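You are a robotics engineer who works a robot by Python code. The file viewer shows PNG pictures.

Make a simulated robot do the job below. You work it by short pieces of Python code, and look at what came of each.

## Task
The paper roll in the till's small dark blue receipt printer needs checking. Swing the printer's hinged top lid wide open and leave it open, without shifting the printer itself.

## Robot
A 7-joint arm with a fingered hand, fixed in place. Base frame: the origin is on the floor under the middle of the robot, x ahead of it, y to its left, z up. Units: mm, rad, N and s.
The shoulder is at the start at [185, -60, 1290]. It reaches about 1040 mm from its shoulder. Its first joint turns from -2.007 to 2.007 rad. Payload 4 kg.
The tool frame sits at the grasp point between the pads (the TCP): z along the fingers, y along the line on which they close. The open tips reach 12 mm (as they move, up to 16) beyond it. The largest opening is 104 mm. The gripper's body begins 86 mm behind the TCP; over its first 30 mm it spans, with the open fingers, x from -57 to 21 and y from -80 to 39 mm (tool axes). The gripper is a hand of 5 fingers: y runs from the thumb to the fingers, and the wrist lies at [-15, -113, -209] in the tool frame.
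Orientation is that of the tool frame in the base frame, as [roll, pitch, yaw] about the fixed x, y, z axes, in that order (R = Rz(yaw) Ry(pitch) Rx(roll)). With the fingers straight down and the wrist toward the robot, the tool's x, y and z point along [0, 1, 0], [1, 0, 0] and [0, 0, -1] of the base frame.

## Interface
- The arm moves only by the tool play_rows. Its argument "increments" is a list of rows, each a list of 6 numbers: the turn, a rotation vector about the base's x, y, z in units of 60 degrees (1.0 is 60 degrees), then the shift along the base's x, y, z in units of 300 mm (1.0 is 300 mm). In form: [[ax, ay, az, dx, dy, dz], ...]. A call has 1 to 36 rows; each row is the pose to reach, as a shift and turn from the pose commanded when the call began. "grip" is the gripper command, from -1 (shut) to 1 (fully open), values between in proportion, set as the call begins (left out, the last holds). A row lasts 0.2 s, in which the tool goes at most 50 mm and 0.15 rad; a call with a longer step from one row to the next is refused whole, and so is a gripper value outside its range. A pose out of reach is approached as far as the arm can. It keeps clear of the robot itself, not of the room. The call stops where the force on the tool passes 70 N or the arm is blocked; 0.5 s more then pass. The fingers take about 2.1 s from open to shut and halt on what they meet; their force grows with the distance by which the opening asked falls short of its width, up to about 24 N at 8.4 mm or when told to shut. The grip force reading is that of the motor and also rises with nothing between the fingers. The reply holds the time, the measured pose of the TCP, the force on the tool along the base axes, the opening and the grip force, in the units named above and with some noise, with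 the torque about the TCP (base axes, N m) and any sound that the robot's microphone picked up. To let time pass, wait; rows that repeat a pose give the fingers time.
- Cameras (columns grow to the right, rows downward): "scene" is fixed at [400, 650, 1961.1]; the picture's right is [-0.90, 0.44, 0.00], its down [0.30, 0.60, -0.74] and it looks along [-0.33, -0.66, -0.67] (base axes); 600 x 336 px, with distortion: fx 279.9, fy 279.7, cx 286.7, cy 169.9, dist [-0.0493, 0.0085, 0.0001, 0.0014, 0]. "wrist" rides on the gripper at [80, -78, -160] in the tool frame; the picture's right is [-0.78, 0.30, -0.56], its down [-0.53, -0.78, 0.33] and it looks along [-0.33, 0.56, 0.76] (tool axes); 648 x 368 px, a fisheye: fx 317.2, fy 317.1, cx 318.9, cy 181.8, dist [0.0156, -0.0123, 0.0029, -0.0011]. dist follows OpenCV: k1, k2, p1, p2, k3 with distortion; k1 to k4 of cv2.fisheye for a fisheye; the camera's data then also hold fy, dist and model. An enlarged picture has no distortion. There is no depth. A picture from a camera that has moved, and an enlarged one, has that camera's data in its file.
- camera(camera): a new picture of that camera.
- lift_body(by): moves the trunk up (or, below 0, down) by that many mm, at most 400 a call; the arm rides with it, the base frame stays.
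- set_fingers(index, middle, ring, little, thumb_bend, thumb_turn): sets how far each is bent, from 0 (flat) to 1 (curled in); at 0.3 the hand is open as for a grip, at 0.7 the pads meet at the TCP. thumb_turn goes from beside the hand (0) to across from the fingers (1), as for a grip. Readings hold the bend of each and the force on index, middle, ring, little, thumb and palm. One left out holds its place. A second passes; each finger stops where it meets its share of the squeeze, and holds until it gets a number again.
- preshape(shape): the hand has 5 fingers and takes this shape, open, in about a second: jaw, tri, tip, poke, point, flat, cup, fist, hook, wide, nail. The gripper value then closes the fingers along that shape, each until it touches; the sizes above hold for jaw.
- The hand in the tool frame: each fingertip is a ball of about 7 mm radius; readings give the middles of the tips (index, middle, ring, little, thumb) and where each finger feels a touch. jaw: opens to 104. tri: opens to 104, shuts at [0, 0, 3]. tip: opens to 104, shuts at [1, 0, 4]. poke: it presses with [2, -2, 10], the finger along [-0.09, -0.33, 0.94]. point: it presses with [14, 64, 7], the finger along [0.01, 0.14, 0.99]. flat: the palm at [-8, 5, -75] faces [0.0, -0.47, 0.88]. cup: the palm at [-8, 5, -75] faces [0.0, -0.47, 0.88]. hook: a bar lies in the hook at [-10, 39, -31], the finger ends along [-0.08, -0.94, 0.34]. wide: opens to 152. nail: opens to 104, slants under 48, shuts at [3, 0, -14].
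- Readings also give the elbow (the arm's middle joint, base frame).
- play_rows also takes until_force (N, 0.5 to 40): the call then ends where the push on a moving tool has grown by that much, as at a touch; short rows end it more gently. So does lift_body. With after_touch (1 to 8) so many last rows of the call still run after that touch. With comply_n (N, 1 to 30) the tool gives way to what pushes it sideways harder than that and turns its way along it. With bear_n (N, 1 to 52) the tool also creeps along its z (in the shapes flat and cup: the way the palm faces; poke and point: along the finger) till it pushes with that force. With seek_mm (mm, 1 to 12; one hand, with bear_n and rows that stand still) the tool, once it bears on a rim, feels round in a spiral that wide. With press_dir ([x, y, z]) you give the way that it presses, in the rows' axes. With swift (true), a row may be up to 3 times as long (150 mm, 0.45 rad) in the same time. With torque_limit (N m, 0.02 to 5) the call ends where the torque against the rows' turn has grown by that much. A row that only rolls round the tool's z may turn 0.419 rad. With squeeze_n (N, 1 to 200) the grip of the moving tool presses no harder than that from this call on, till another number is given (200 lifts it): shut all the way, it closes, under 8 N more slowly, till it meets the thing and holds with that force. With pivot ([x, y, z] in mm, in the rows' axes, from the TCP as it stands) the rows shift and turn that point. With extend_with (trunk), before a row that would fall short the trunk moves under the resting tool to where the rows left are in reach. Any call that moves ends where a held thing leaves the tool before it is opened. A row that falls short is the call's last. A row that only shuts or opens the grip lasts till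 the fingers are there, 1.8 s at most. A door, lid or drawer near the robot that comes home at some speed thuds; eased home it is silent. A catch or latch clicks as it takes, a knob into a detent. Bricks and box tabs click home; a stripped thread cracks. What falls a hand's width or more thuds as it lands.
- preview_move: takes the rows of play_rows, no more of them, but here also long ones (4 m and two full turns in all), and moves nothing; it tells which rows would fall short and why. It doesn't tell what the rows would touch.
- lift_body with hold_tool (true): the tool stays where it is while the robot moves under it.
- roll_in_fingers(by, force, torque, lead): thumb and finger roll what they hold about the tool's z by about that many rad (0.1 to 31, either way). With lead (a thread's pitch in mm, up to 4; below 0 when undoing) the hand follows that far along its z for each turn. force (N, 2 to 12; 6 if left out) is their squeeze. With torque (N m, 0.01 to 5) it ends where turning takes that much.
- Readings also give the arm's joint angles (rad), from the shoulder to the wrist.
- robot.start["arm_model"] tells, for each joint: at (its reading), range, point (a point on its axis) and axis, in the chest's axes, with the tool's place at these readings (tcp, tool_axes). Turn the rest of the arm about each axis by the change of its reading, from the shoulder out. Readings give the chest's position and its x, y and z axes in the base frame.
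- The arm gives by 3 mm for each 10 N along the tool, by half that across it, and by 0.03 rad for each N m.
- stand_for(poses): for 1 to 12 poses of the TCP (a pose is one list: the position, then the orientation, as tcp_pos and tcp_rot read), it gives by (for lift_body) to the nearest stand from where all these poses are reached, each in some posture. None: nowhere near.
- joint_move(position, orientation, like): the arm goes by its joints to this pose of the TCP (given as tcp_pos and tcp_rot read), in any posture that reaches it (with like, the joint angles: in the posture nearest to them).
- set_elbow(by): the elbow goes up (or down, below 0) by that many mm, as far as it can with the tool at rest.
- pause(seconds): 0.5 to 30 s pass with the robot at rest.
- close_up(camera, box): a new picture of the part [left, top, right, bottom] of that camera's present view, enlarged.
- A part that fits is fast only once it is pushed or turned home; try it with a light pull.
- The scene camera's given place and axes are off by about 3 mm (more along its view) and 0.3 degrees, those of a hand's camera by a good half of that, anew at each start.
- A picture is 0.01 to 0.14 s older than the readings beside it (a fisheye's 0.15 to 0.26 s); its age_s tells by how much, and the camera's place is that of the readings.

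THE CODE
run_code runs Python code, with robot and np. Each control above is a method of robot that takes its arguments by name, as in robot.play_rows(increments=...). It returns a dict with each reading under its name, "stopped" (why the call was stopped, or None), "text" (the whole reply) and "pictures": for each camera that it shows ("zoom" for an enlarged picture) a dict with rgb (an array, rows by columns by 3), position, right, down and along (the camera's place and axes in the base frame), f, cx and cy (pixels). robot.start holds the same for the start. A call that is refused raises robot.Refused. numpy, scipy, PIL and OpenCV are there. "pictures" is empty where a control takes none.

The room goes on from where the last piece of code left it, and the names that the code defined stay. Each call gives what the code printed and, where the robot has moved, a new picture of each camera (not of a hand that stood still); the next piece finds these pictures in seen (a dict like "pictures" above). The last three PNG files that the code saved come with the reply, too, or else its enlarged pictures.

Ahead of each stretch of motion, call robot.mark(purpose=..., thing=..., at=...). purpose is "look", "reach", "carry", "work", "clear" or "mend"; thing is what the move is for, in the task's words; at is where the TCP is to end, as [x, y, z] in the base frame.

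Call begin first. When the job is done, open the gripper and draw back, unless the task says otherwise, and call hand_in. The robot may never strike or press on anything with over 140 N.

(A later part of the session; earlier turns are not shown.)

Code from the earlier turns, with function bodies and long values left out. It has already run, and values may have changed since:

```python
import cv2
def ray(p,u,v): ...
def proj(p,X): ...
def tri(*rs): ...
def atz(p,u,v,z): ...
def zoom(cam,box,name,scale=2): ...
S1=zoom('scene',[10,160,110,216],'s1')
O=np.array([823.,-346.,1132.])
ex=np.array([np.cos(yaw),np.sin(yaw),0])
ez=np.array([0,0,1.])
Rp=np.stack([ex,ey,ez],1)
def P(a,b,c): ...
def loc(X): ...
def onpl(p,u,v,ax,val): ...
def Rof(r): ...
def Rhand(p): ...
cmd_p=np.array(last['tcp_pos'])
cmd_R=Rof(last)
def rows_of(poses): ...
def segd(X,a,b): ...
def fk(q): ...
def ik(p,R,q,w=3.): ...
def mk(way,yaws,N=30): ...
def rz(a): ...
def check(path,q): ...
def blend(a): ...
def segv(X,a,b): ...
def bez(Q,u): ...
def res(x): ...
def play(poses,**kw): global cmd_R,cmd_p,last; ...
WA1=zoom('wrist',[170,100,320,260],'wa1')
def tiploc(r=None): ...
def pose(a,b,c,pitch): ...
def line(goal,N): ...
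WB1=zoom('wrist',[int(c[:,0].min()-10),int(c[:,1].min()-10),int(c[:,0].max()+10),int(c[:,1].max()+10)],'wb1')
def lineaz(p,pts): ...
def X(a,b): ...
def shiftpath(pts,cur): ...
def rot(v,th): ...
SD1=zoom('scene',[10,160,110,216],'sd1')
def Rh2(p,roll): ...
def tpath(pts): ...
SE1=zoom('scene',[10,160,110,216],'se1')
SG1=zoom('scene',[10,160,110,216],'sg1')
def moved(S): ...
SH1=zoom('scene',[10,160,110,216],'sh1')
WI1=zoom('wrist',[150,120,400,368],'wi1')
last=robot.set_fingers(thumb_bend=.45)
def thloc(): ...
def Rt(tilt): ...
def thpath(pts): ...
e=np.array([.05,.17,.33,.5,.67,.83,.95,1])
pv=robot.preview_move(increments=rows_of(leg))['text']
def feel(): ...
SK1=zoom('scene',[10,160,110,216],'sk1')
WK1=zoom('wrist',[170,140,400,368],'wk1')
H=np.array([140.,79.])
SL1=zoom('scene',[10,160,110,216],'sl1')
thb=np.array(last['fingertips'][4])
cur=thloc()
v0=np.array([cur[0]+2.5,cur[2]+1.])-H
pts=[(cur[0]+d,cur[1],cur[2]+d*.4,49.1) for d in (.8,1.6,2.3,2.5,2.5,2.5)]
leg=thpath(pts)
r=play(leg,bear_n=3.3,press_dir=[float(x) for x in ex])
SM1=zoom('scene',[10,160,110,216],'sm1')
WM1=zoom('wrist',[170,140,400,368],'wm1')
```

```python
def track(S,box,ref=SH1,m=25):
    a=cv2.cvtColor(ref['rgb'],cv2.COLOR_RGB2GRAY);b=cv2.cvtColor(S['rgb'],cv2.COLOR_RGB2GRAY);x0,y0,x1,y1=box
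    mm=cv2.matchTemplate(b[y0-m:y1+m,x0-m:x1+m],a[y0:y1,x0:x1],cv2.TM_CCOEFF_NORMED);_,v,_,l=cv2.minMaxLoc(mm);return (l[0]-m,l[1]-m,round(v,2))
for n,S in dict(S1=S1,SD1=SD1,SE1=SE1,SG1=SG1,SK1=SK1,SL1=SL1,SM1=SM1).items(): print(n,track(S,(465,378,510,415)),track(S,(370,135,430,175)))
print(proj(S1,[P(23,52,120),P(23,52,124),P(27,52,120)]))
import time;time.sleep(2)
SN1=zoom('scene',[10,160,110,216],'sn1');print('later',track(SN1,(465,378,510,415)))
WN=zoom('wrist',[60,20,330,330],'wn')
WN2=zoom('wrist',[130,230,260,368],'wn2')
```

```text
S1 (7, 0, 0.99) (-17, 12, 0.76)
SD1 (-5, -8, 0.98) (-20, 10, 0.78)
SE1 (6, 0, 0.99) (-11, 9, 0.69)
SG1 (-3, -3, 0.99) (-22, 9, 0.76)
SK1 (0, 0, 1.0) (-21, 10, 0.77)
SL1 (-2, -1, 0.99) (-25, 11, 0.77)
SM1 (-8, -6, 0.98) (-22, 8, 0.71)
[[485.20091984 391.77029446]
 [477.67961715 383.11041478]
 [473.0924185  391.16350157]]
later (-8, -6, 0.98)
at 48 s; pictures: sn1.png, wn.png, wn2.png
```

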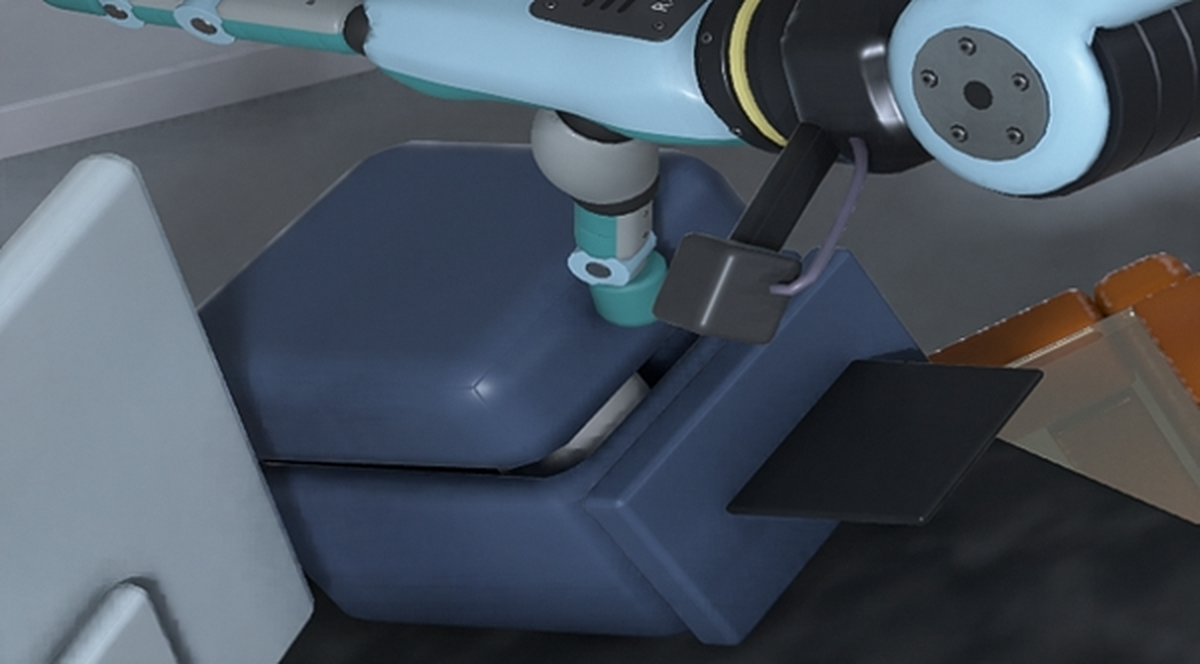

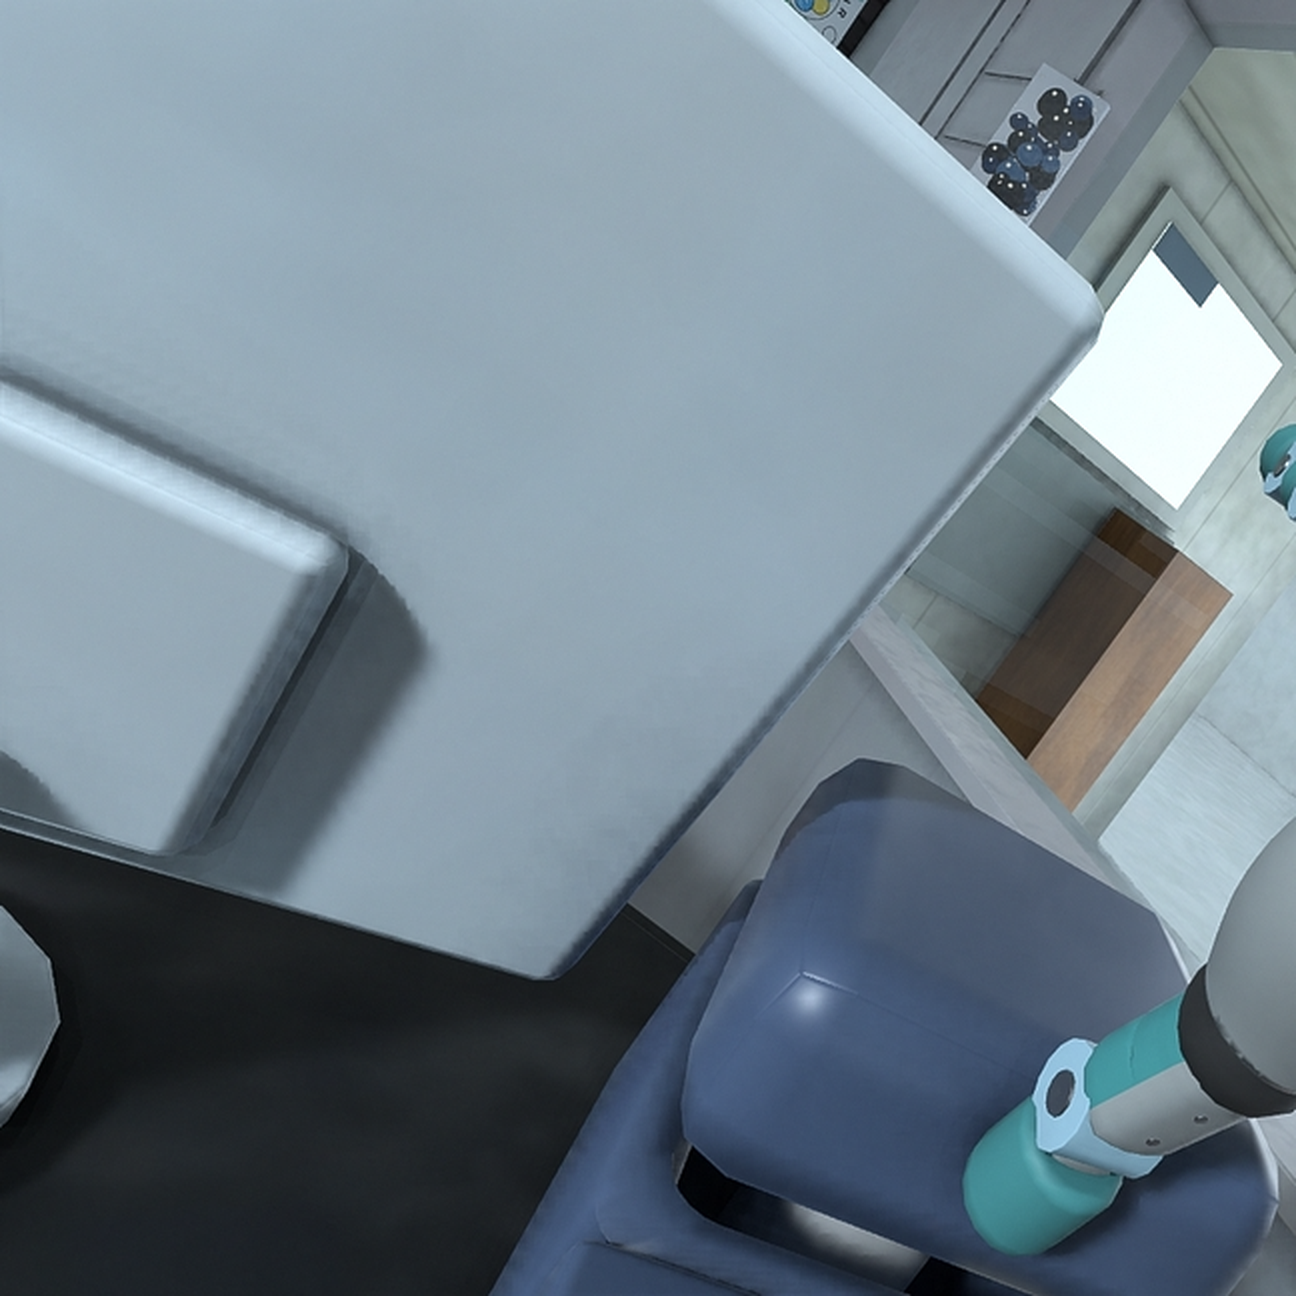

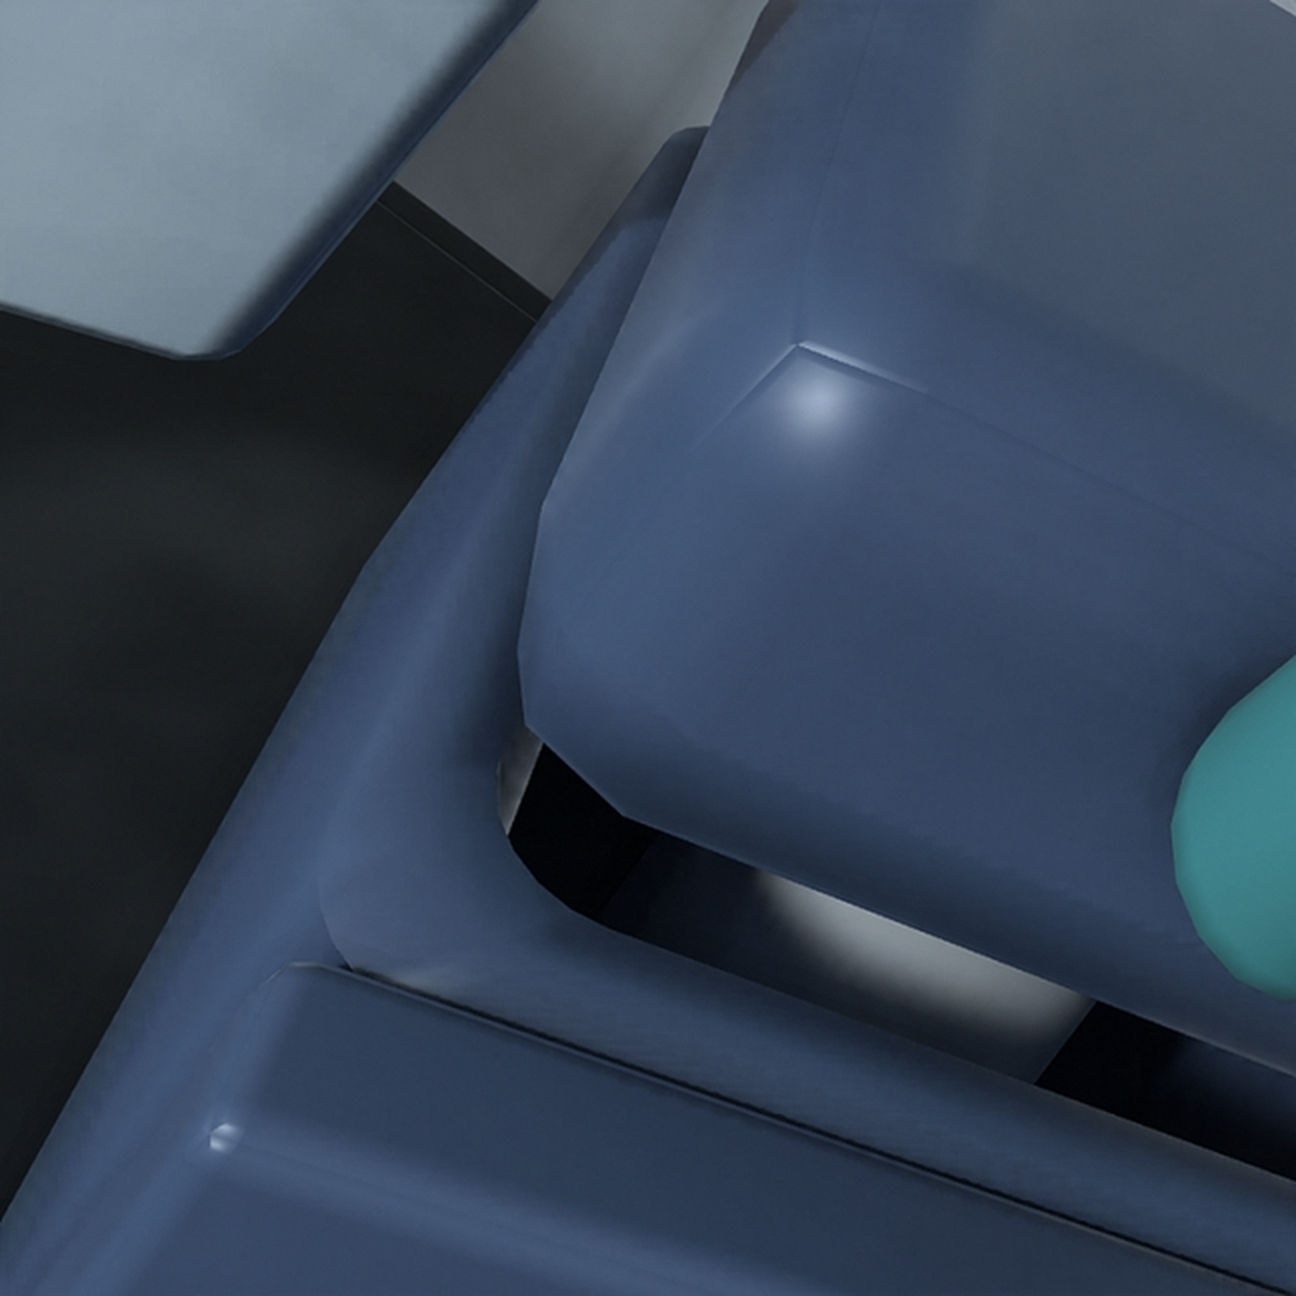

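```python
print('cam',loc(WN['position']))
def on_screen(p,u,v,da=0):
    o,d=ray(p,u,v);o=Rp.T@(o-O);d=Rp.T@d
    n=np.array([1,0,.318]);k=103+47*.318+da
    return (o+d*(k-n@o)/(n@d)).round(1)
for q in [(565,975),(640,890),(760,752),(850,640),(950,517),(1050,400),(1100,338)]: print(on_screen(WN,*q),on_screen(WN,*q,8))
print('corner low',loc(tri(ray(WN,552,978),ray(WI1,335,242),ray(WA1,520,260))[0]))
print('corner top',loc(tri(ray(WN,1103,315),ray(SN1,118,158))[0]))
print('lid left', [onpl(WN,*q,2,104+3) for q in [(688,1060),(705,1010),(750,910)]], onpl(WN,690,1140,2,90))
print('lid right',onpl(WN,1278,1195,2,116),onpl(WM1,1021,1055,2,116),onpl(WI1,1085,400,2,116),onpl(WB1,1075,838,2,113))
print('lid corner',loc(tri(ray(WN,804,972),ray(SN1,476,388))[0]))
print('rear top',loc(tri(ray(WN,860,760),ray(WI1,688,30),ray(WK1,452,160))[0]),loc(tri(ray(WN,1155,912),ray(WI1,1058,282),ray(WK1,912,422))[0]))
print('rear body',loc(tri(ray(WN,753,882),ray(WI1,560,148),ray(WK1,278,358))[0]))
```

```text
cam [-117.7   80.4  210.2]
[102.   84.3  50.1] [112.4  84.5  42.5]
[91.1 81.3 84.4] [101.   81.4  78.4]
[ 75.8  77.4 132.5] [ 85.   77.3 128.8]
[ 65.4  75.8 165.3] [ 74.1  75.6 163.1]
[ 55.3  74.1 197. ] [ 63.5  73.8 196.3]
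[ 46.7  72.  224. ] [ 54.5  71.6 224.7]
[ 42.6  71.4 236.9] [ 50.2  70.9 238.1]
corner low [107.1  86.2  44.6]
corner top [ 41.9  73.4 239.7]
lid left [array([ 17.2,  61. , 107. ]), array([ 29.8,  61.7, 107. ]), array([ 64.1,  61.7, 107. ])] [22.4 52.3 90. ]
lid right [ 38.8 -65.7 116. ] [ 37.8 -65.3 116. ] [117.2 -62.7 116. ] [ 55.9 -72.4 113. ]
lid corner [ 23.1  53.3 124. ]
rear top [136.2  53.9 120.9] [132.9 -45.6 126.5]
rear body [140.4  58.6  72.1]
at 48 s; pictures: none, as the robot has not moved
```

```python
thb=np.array(last['fingertips'][4])
cur=thloc();v0=np.array([cur[0]+.7,cur[2]])-H
pts=[(cur[0]+d,cur[1],cur[2],49.1) for d in (.4,.7,.7)]
for th in [.3,.7,1.1,1.6,2.1,2.6,3.1,3.5,3.8,3.8,3.8]:
    a,c=H+rot(v0,th);pts.append((a-th*.3,cur[1],c,49.1))
leg=thpath(pts)
robot.mark(purpose='work',thing="receipt printer's lid",at=[float(x) for x in leg[-1][0]])
r=play(leg,bear_n=3.9,press_dir=[float(x) for x in ex]);feel()
SO1=zoom('scene',[10,160,110,216],'so1');moved(SO1);print('lid',track(SO1,(465,378,510,415),m=40))
WO1=zoom('wrist',[130,180,360,368],'wo1')
```

```text
time: 51.7
tcp_pos: [870.6, -372.1, 1306.2]
tcp_rot: [2.284, 0.006, 1.05]
contact_force: [-2.8, -0.1, 1.2]
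mean force: [-3.56, 0.52, -0.05]
torque: [0.02, 0.18, 0.06]
grip_width: 144.7
grip_force: 1.7
shape: fingers
bend: [0.0, 0.0, 0.0, 0.0, 0.31, 0.98]
finger forces: [0.0, 0.0, 0.0, 0.0, 3.2, 0.0]
fingertips: [[10.9, 94.2, -23.1], [-9.9, 105.4, -19.3], [-33.2, 96.9, -23.6], [-55.7, 76.1, -35.9], [5.3, -62.0, 0.0]]
touch: [-, -, -, -, [6.3, -59.1, 5.0]]
joint angles: [0.822, 0.613, 0.532, 1.925, 0.208, -0.888, -0.428]
elbow: [383.6, -246.7, 1613.4]
joints allow a turn about the tool's z of: [5.76, -1.047]
trunk travel left (down, up): [-825.0, 85.0]
chest position: [187.4, -1.8, 1289.4]
chest axes: [[1.0, 0.0, -0.0013], [0.0, 1.0, 0.0016], [0.0013, -0.0016, 1.0]]
thumb [ 13.7   6.1 127.3] touch [None, None, None, None, [19.4, 7.1, 126.2]]
F [-2.37 -1.49  1.2 ] T [-0.073  0.166  0.06 ] tcp [ 54.3   1.2 174.2]
printer shift px (3.4 px/mm) [(-7, 0, 0.99), (-5, 0, 0.99), (-8, 0, 0.96)]
lid (-36, -26, 0.9)
at 52 s; pictures: scene, wrist, so1.png, wo1.png
```

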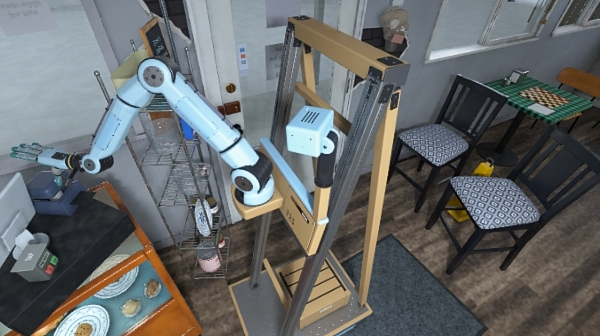

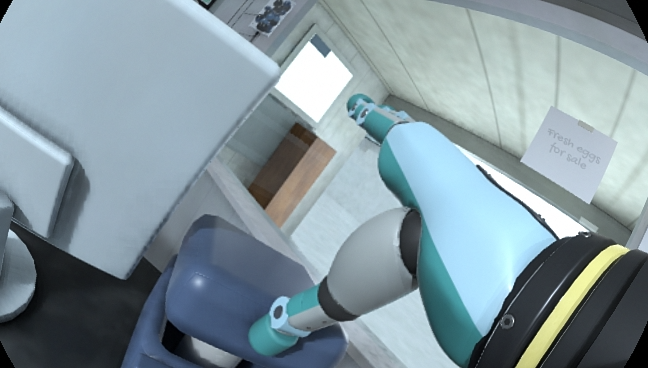

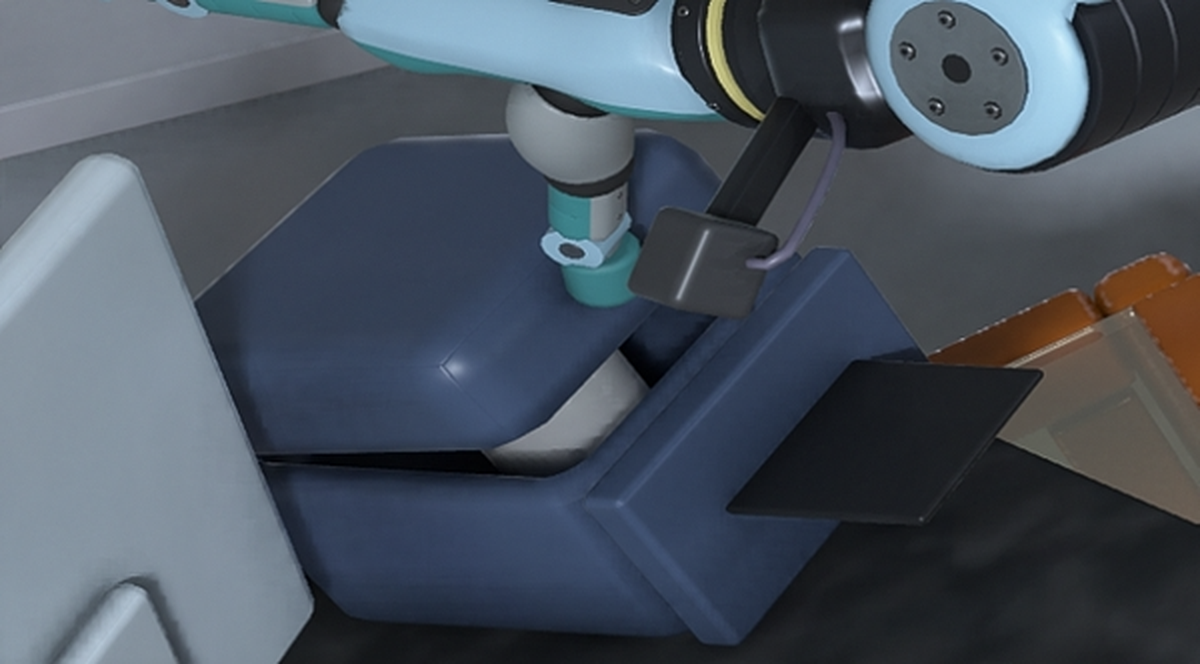

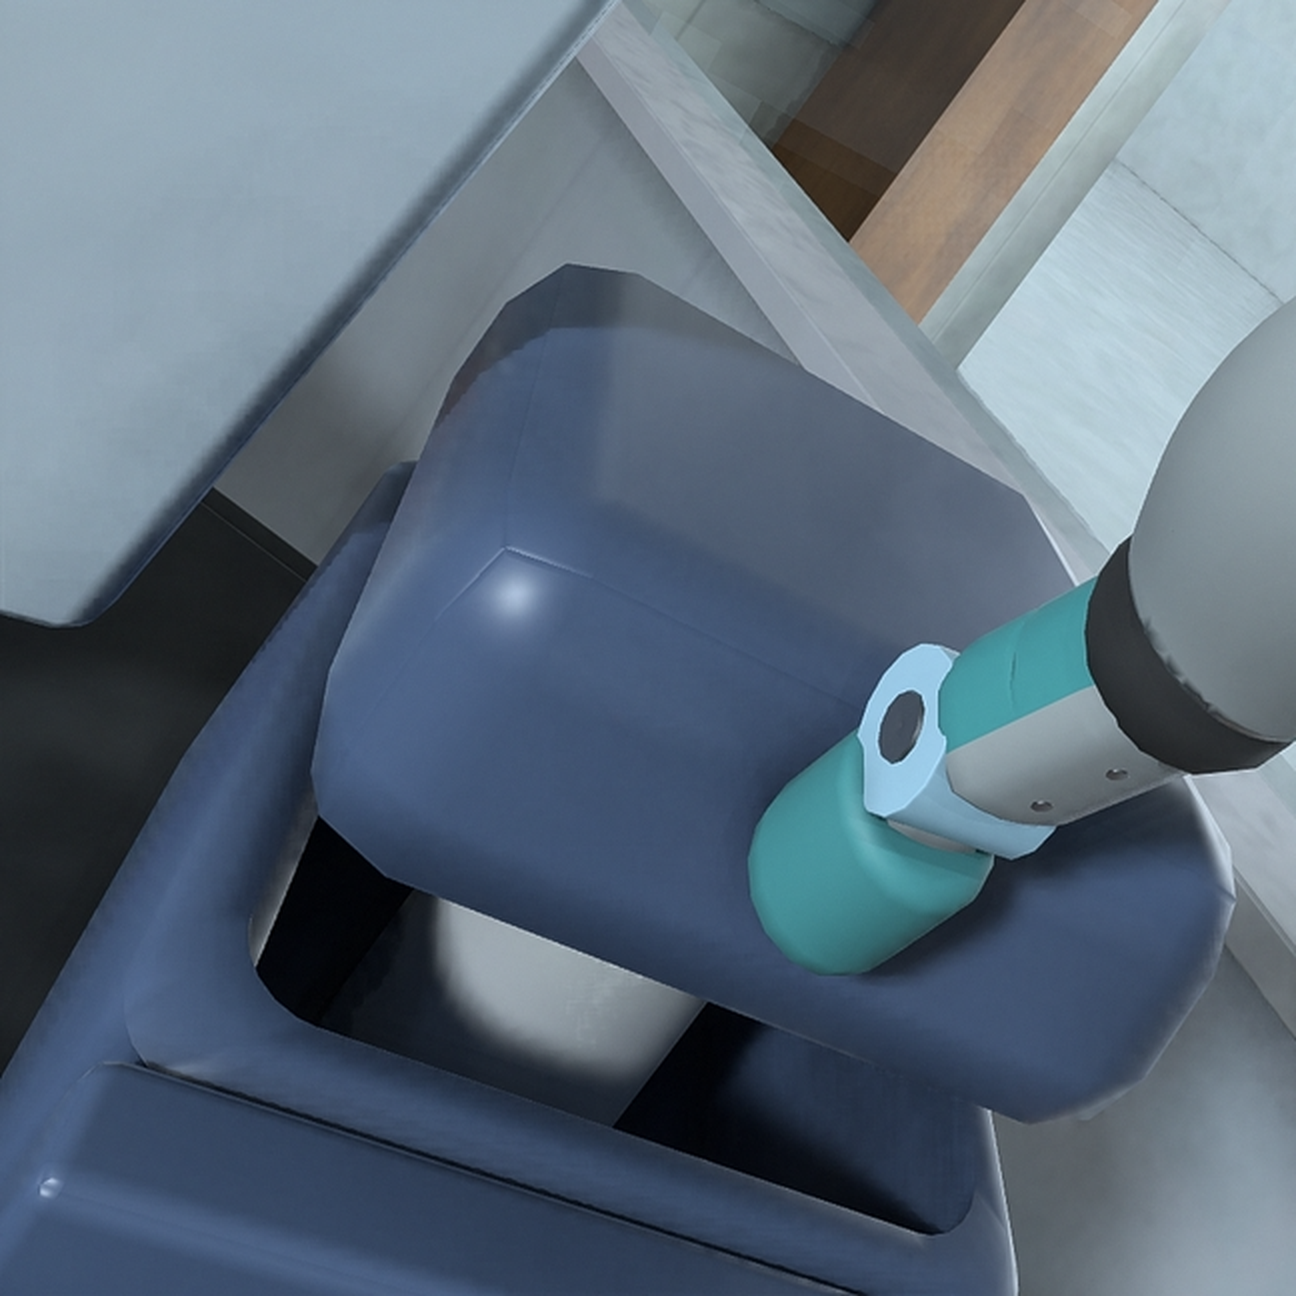

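```python
corner={}
corner[0]=loc(tri(ray(WK1,421,408),ray(SK1,485,394))[0]);corner[1]=loc(tri(ray(WO1,506,547),ray(SO1,443,367))[0]);print(corner)
H=np.array([141.,77.]);tilt=49.1;theta=6.
def arc(dth,dtilt,N,bear,hold=0,**kw):
    global thb,tilt,theta
    thb=np.array(last['fingertips'][4]);cur=thloc();v0=np.array([cur[0],cur[2]])-H
    v=np.minimum(1,np.minimum((np.arange(N)+1)/3,(N-np.arange(N))/3));e=np.cumsum(v)/v.sum()
    pts=[]
    for x in list(e)+[1]*hold:
        a,c=H+rot(v0,dth*x);pts.append((a,cur[1],c,tilt+dtilt*x))
    leg=thpath(pts)
    pv=robot.preview_move(increments=rows_of(leg))['text']
    assert 'every row' in pv,pv
    ph=np.radians(theta+dth/2+3)
    robot.mark(purpose='work',thing="receipt printer's lid",at=[float(x) for x in leg[-1][0]])
    if bear: kw.update(bear_n=bear,press_dir=[float(x) for x in np.cos(ph)*ex-np.sin(ph)*ez])
    r=play(leg,**kw);tilt+=dtilt;theta+=dth;print('planned',np.round(pts[-1],1));feel();return r
r=arc(16,-8,20,3.8)
SP1=zoom('scene',[10,160,110,216],'sp1');moved(SP1)
WP1=zoom('wrist',[130,180,360,368],'wp1')
```

```text
{0: array([ 19.4,  55. , 122.4]), 1: array([ 26.6,  54.4, 134.8])}
time: 56.0
tcp_pos: [889.5, -382.8, 1334.0]
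tcp_rot: [2.419, 0.004, 1.055]
contact_force: [-1.3, 0.4, 0.6]
torque: [0.02, 0.08, 0.05]
grip_width: 142.6
grip_force: 0.5
shape: fingers
bend: [0.0, 0.0, 0.0, 0.0, 0.32, 1.0]
finger forces: [0.1, 0.0, 0.0, 0.1, 1.7, 0.0]
fingertips: [[10.9, 94.2, -23.1], [-9.9, 105.4, -19.3], [-33.2, 96.9, -23.6], [-55.7, 76.1, -35.9], [7.3, -61.6, -0.3]]
touch: [-, -, -, -, [7.3, -57.5, 6.3]]
joint angles: [0.784, 0.557, 0.489, 1.794, 0.36, -0.597, -0.525]
elbow: [381.5, -227.2, 1630.0]
joints allow a turn about the tool's z of: [5.76, -3.665]
trunk travel left (down, up): [-825.0, 85.0]
chest position: [187.6, -1.7, 1289.4]
chest axes: [[1.0, 0.0, -0.0014], [0.0, 1.0, 0.0016], [0.0014, -0.0016, 1.0]]
planned [ 32.5   6.1 160.4  41.1]
thumb [ 29.5   8.2 161.5] touch [None, None, None, None, [37.0, 8.2, 159.2]]
F [-1.33 -0.3   0.6 ] T [-0.023  0.079  0.05 ] tcp [ 76.    1.4 202. ]
printer shift px (3.4 px/mm) [(-7, 0, 0.99), (-5, 0, 0.99), (-8, 0, 0.91)]
at 56 s; pictures: scene, wrist, sp1.png, wp1.png
```

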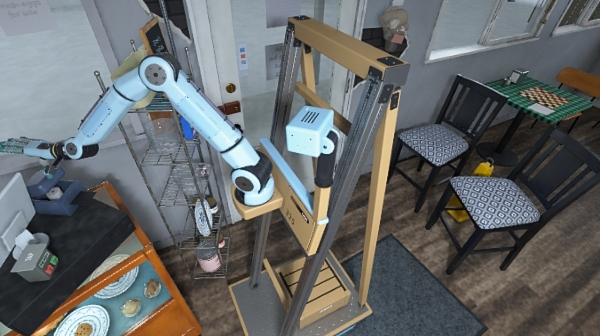

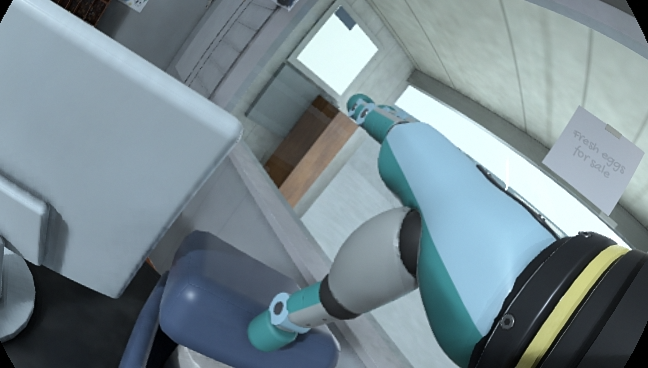

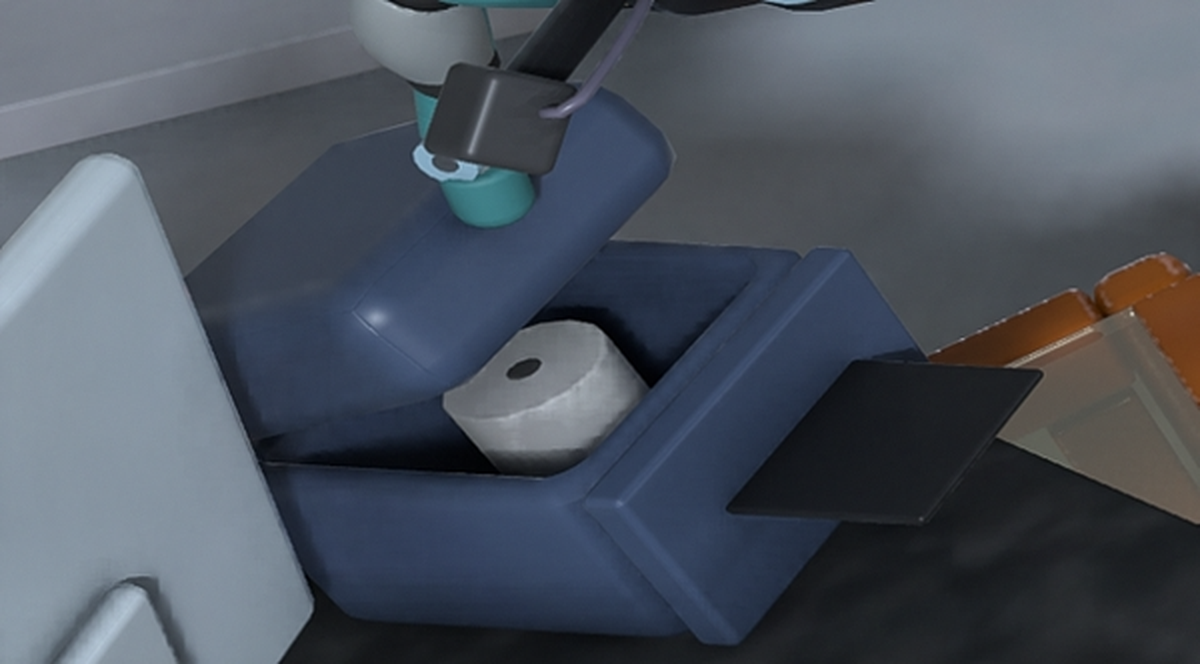

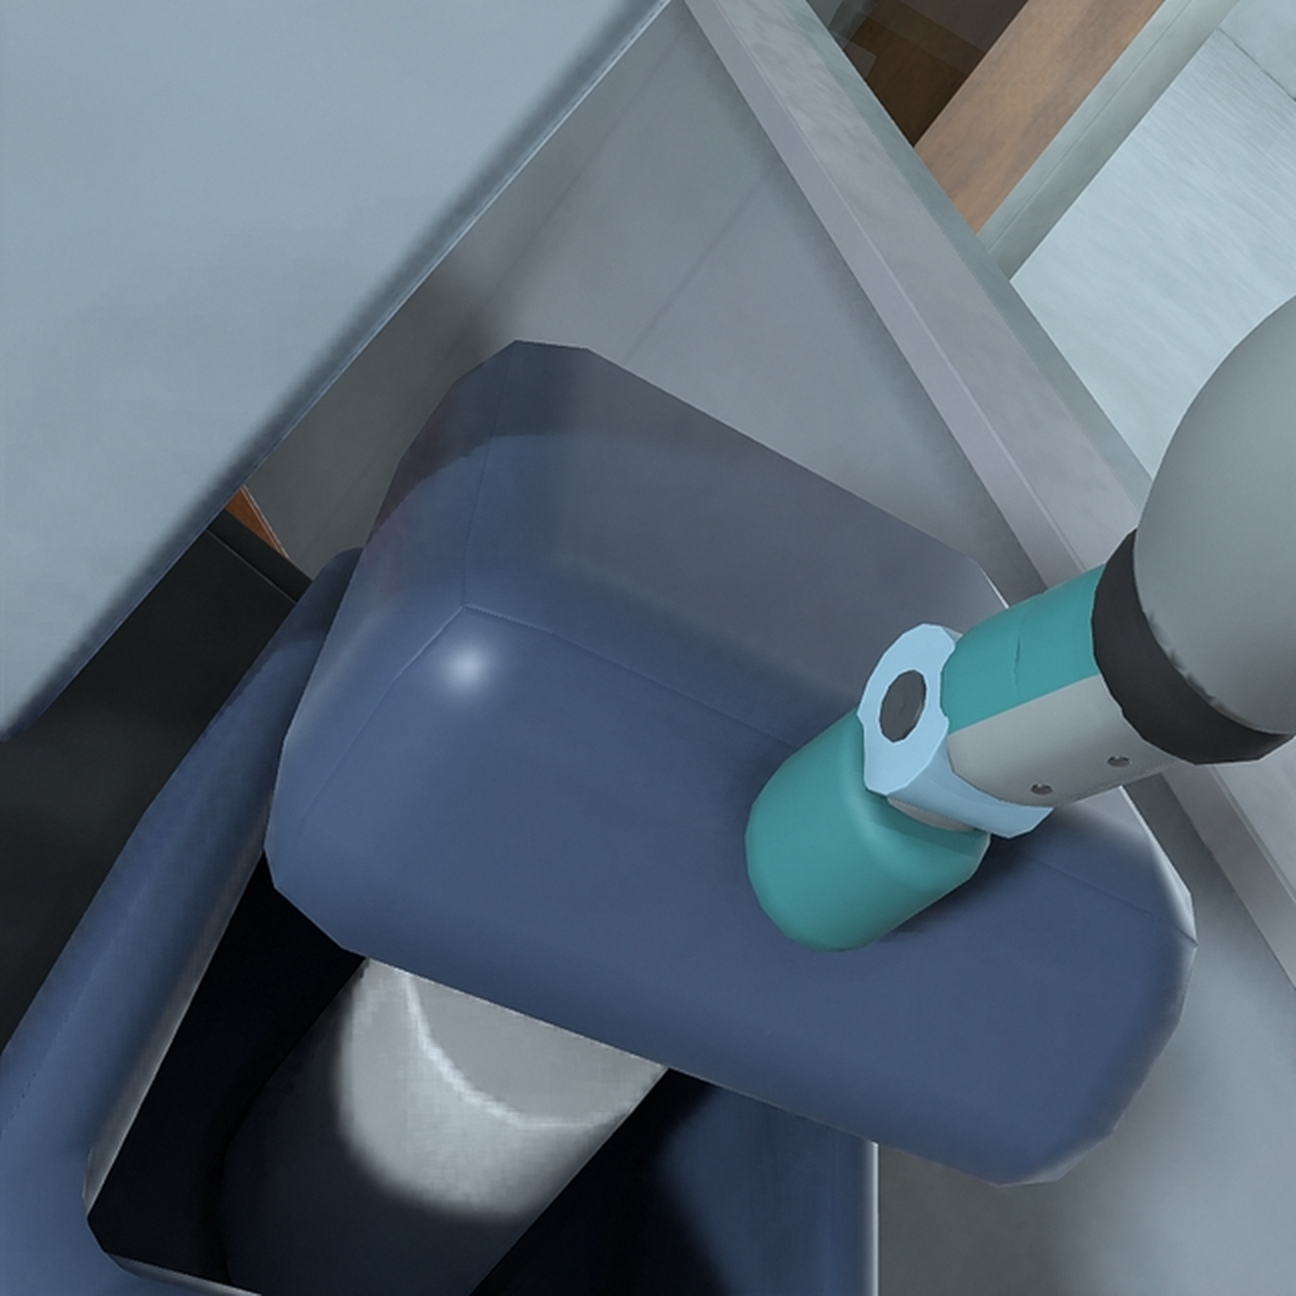

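```python
corner[2]=loc(tri(ray(WP1,464,606),ray(SP1,354,313))[0]);print(corner)
sc=[onpl(S,*q,1,53.5) for S,q in [(SK1,(484,394)),(SO1,(443,367)),(SP1,(354,313))]];print(sc)
wc=[onpl(W,*q,1,-51) for W,q in [(WO1,(1233,901)),(WP1,(1196,942))]];print(wc)
print('rear top',loc(tri(ray(WP1,517,341),ray(WO1,568,264))[0]),onpl(WP1,975,560,1,-46),onpl(WO1,1023,494,1,-46),onpl(WK1,912,422,1,-46))
print('lower side edge',[onpl(SP1,*q,1,55) for q in [(262,442),(350,417),(440,393)]],[onpl(SK1,*q,1,55) for q in [(262,461),(400,467),(510,473)]])
print('top far edge',[onpl(SP1,*q,1,-50) for q in [(335,146),(415,123),(590,84)]],[onpl(SH1,*q,1,-50) for q in [(415,143),(590,150)]])
```

```text
{0: array([ 19.4,  55. , 122.4]), 1: array([ 26.6,  54.4, 134.8]), 2: array([ 43. ,  53.5, 156.3])}
[array([ 22. ,  53.5, 120.5]), array([ 28. ,  53.5, 132.5]), array([ 42. ,  53.5, 155.7])]
[array([ 26.5, -51. , 135.5]), array([ 41.1, -51. , 159.6])]
rear top [163.2  52.9 114. ] [148.2 -46.  128.8] [137.2 -46.  128.8] [132.4 -46.  126.7]
lower side edge [array([112.8,  55. ,  93. ]), array([ 73.4,  55. , 107.8]), array([ 34.6,  55. , 121.7])] [array([119.3,  55. ,  83.4]), array([72. , 55. , 83.9]), array([34.8, 55. , 83.7])]
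top far edge [array([150.6, -50. , 123.9]), array([113.8, -50. , 136.7]), array([ 39. , -50. , 158.6])] [array([119.9, -50. , 127.2]), array([ 57.4, -50. , 127.7])]
at 56 s; pictures: none, as the robot has not moved
```

```python
H=np.array([136.,80.]);theta=20.
def arc(dth,dtilt,N,bear,pre=0,hold=0,**kw):
    global thb,tilt,theta
    thb=np.array(last['fingertips'][4]);cur=thloc();v0=np.array([cur[0],cur[2]])-H
    v=np.minimum(1,np.minimum((np.arange(N)+1)/4,(N-np.arange(N))/3));e=np.cumsum(v)/v.sum()
    pts=[];n0=rot([1.,0],theta)
    for i,x in enumerate(list(e)+[1]*hold):
        a,c=H+rot(v0+n0*pre*min(1,(i+1)/2),dth*x);pts.append((a,cur[1],c,tilt+dtilt*x))
    leg=thpath(pts)
    pv=robot.preview_move(increments=rows_of(leg))['text']
    assert 'every row' in pv,pv
    ph=np.radians(theta+dth/2+3)
    robot.mark(purpose='work',thing="receipt printer's lid",at=[float(x) for x in leg[-1][0]])
    if bear: kw.update(bear_n=bear,press_dir=[float(x) for x in np.cos(ph)*ex-np.sin(ph)*ez])
    r=play(leg,**kw);tilt+=dtilt;theta+=dth;print('planned',np.round(pts[-1],1));feel();return r
r=arc(28,-14,28,3.6,pre=1.5)
SQ1=zoom('scene',[10,160,110,216],'sq1');moved(SQ1)
SQ2=zoom('scene',[0,140,125,216],'sq2')
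WQ1=zoom('wrist',[130,180,360,368],'wq1')
```

```text
time: 61.9
tcp_pos: [935.1, -411.2, 1366.1]
tcp_rot: [2.66, 0.003, 1.054]
contact_force: [0.1, 0.1, -0.2]
torque: [-0.01, -0.03, -0.03]
grip_width: 139.6
grip_force: 0.0
shape: fingers
bend: [0.0, 0.0, 0.0, 0.0, 0.32, 1.0]
finger forces: [0.0, 0.1, 0.1, 0.0, 0.1, 0.0]
fingertips: [[10.9, 94.2, -23.1], [-9.9, 105.4, -19.3], [-33.2, 96.9, -23.6], [-55.7, 76.1, -35.9], [-0.9, -56.6, 0.7]]
joint angles: [0.262, 0.6, -0.269, 1.408, 1.007, 0.042, -0.86]
elbow: [445.4, -141.9, 1614.7]
joints allow a turn about the tool's z of: [0.0, -1.571]
trunk travel left (down, up): [-825.0, 85.0]
chest position: [187.8, -1.7, 1289.3]
chest axes: [[1.0, 0.0, -0.0016], [0.0, 1.0, 0.0015], [0.0016, -0.0015, 1.0]]
planned [ 81.2   8.2 200.8  27.1]
thumb [ 79.9  -1.7 207.3] touch []
F [ 0.04  0.14 -0.2 ] T [ 0.006 -0.031 -0.03 ] tcp [129.7  -0.4 234.1]
printer shift px (3.4 px/mm) [(-7, 0, 0.99), (-5, 0, 0.99), (-8, 0, 0.88)]
at 62 s; pictures: scene, wrist, sq1.png, sq2.png, wq1.png
```

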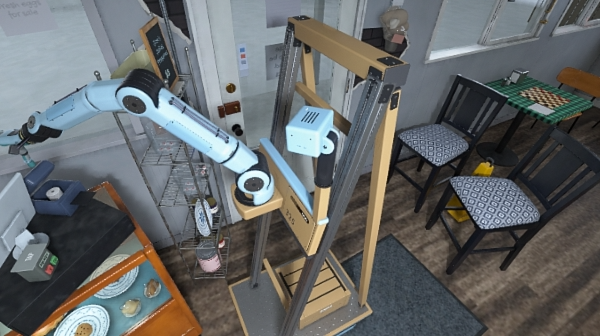

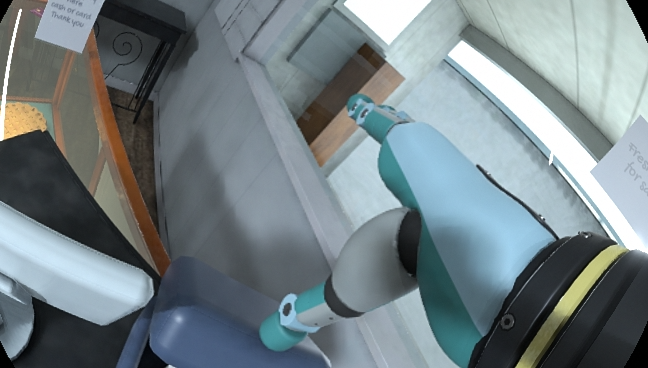

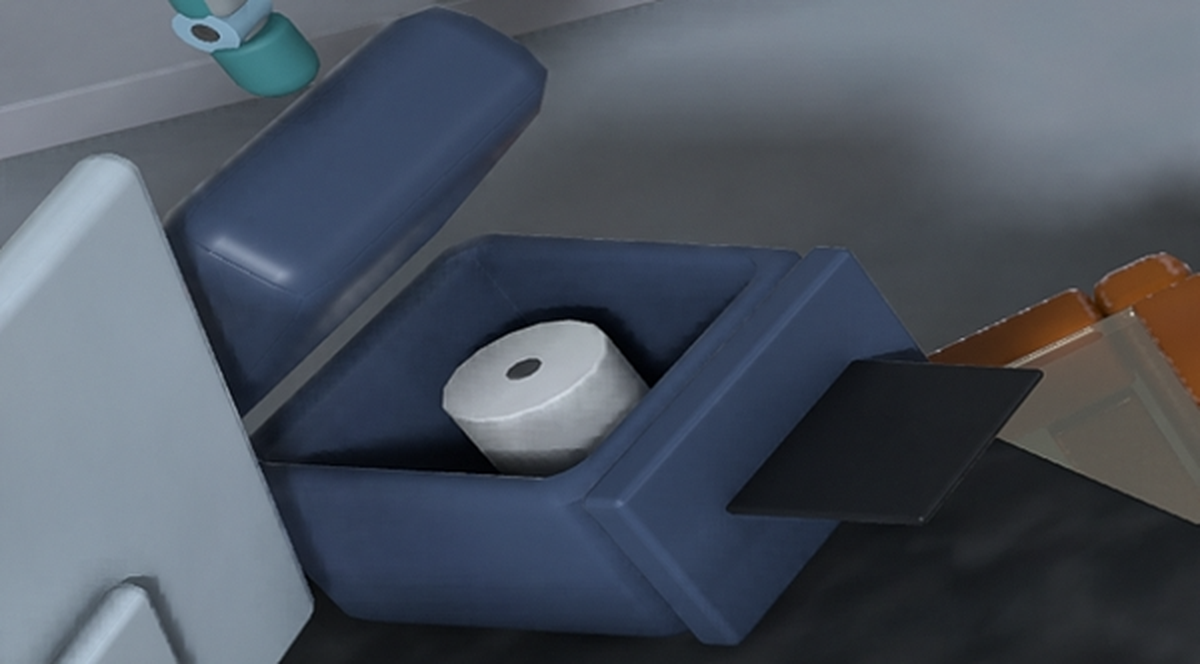

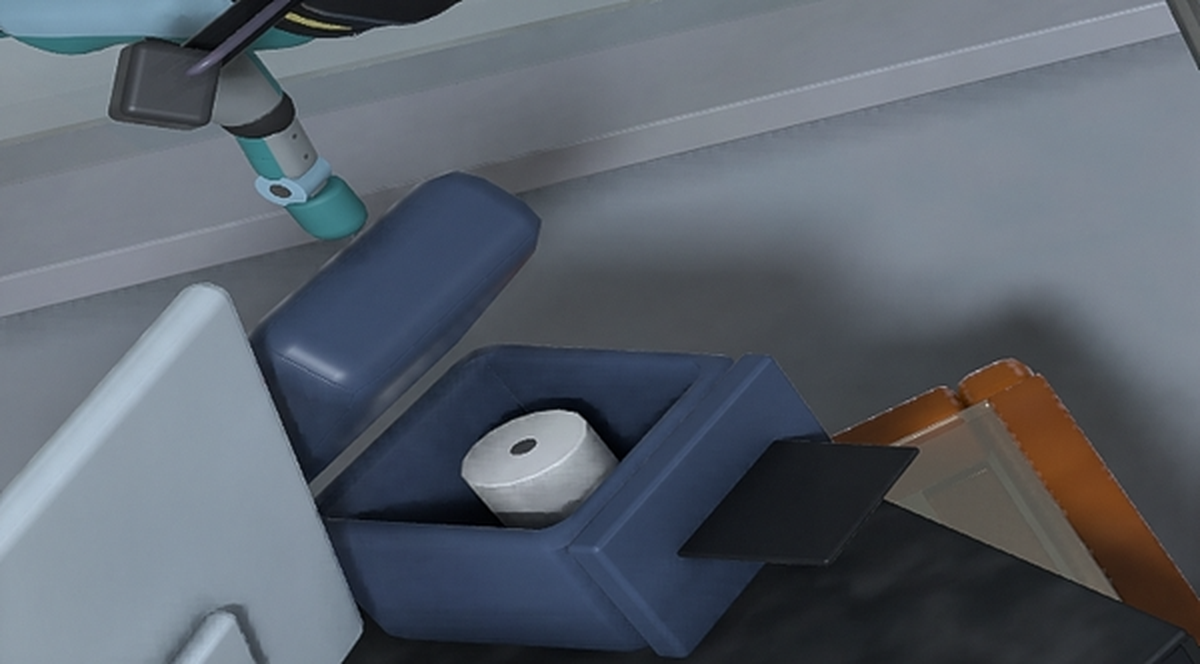

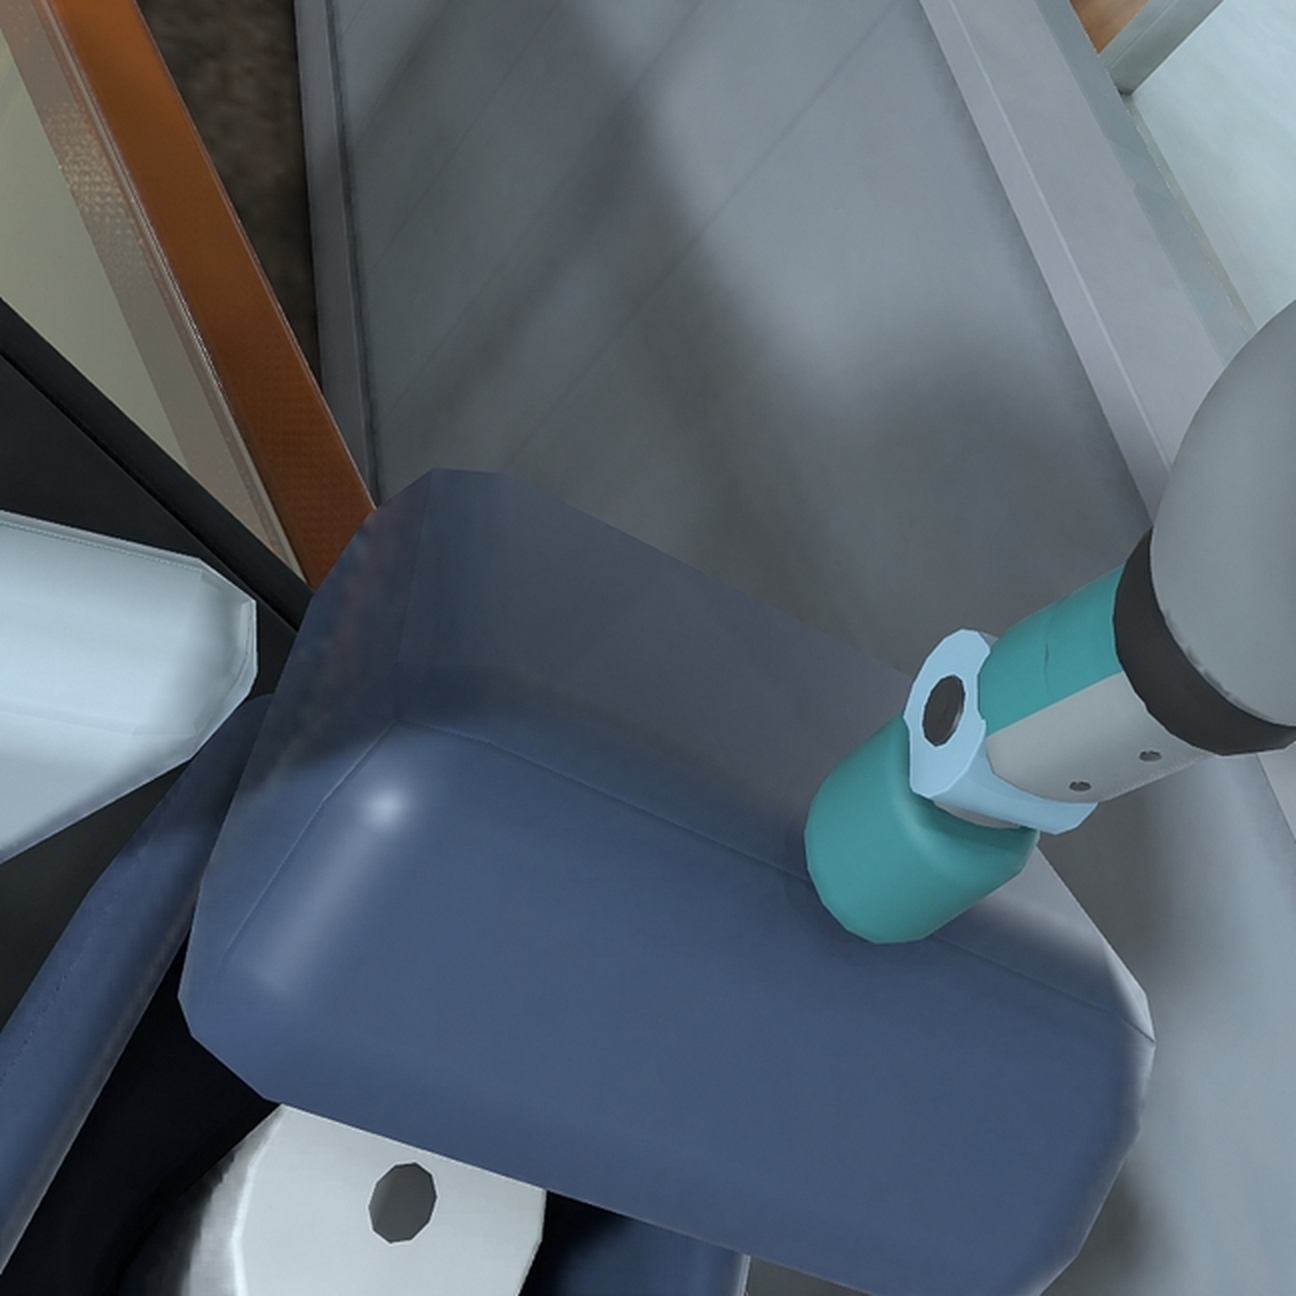

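```python
c3=loc(tri(ray(WQ1,398,719),ray(SQ1,203,247))[0]);print(c3,onpl(SQ1,203,247,1,53.5))
def ang(c,H=H):
    v=np.array([c[0],c[2]])-H;v0=np.array([22,120.5])-H
    return round(np.degrees(np.arctan2(v[1],-v[0])-np.arctan2(v0[1],-v0[0])),1),round(np.linalg.norm(v),1),round(np.linalg.norm(v0),1)
print(ang(onpl(SQ1,203,247,1,53.5)),ang(sc[2]),ang(c3))
print('lower front silhouette',lineaz(WQ1,[(300,1112),(700,1240)]),lineaz(SQ1,[(300,355),(450,215)]))
for th in (40,):
    for q in [(15,79),(15,92),(28,79),(15,126)]: print(q,(H+rot(np.array(q)+[2,0]-H,th)).round())
print('lower corner',onpl(SQ1,306,297,1,53.5),onpl(WQ1,228,950,1,53.5))
thb=np.array(last['fingertips'][4])
cur=thloc();tilt=27.1
pts=[(72,-1,209,28.5),(56,0,208,32),(38,0,200,37),(24,0,185,43),(19,0,167,48),(22,0,153,52),(28,0,146,54),(33,0,145,55)]
leg=thpath(pts);print(robot.preview_move(increments=rows_of(leg))['text'])
for p,R in leg: print('cam',loc(p+R@[80,-78,-160]),'mid',loc(p+R@[-10,105,-19]))
```

```text
[ 82.3  49.5 176.9] [ 72.6  53.5 182.2]
(np.float64(38.6), np.float64(120.3), np.float64(121.0)) (np.float64(19.3), np.float64(120.7), np.float64(121.0)) (np.float64(41.4), np.float64(110.8), np.float64(121.0))
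lower front silhouette (np.float64(-2.7136892249358975), np.float64(300.91971754833077)) (np.float64(-0.7409081645985719), np.float64(188.71177533893058))
(15, 79) [ 44. 156.]
(15, 92) [ 53. 166.]
(28, 79) [ 54. 147.]
(15, 126) [ 74. 192.]
lower corner [ 53.4  53.5 162. ] [ 63.7  53.5 159.8]
every row is in reach
fingertips at the last pose, as now bent (base frame): [[917.0, -384.0, 1417.0], [914.0, -406.0, 1424.0], [895.0, -422.0, 1419.0], [865.0, -430.0, 1409.0], [852.0, -362.0, 1278.0]]
cam [-12.4  81.9 334.5] mid [215.7  -8.1 297.9]
cam [-36.2  82.9 327.5] mid [193.7  -7.1 304.8]
cam [-64.7  82.9 310. ] mid [166.3  -7.1 307.5]
cam [-90.2  82.9 282.4] mid [139.8  -7.1 304.1]
cam [-103.7   82.9  253.1] mid [123.6  -7.1 294.8]
cam [-106.7   82.9  229.6] mid [117.1  -7.1 287. ]
cam [-103.5   82.9  217.7] mid [118.1  -7.1 282.8]
cam [-99.8  82.9 214.2] mid [120.6  -7.1 283.2]
at 62 s; pictures: scene, wrist
```

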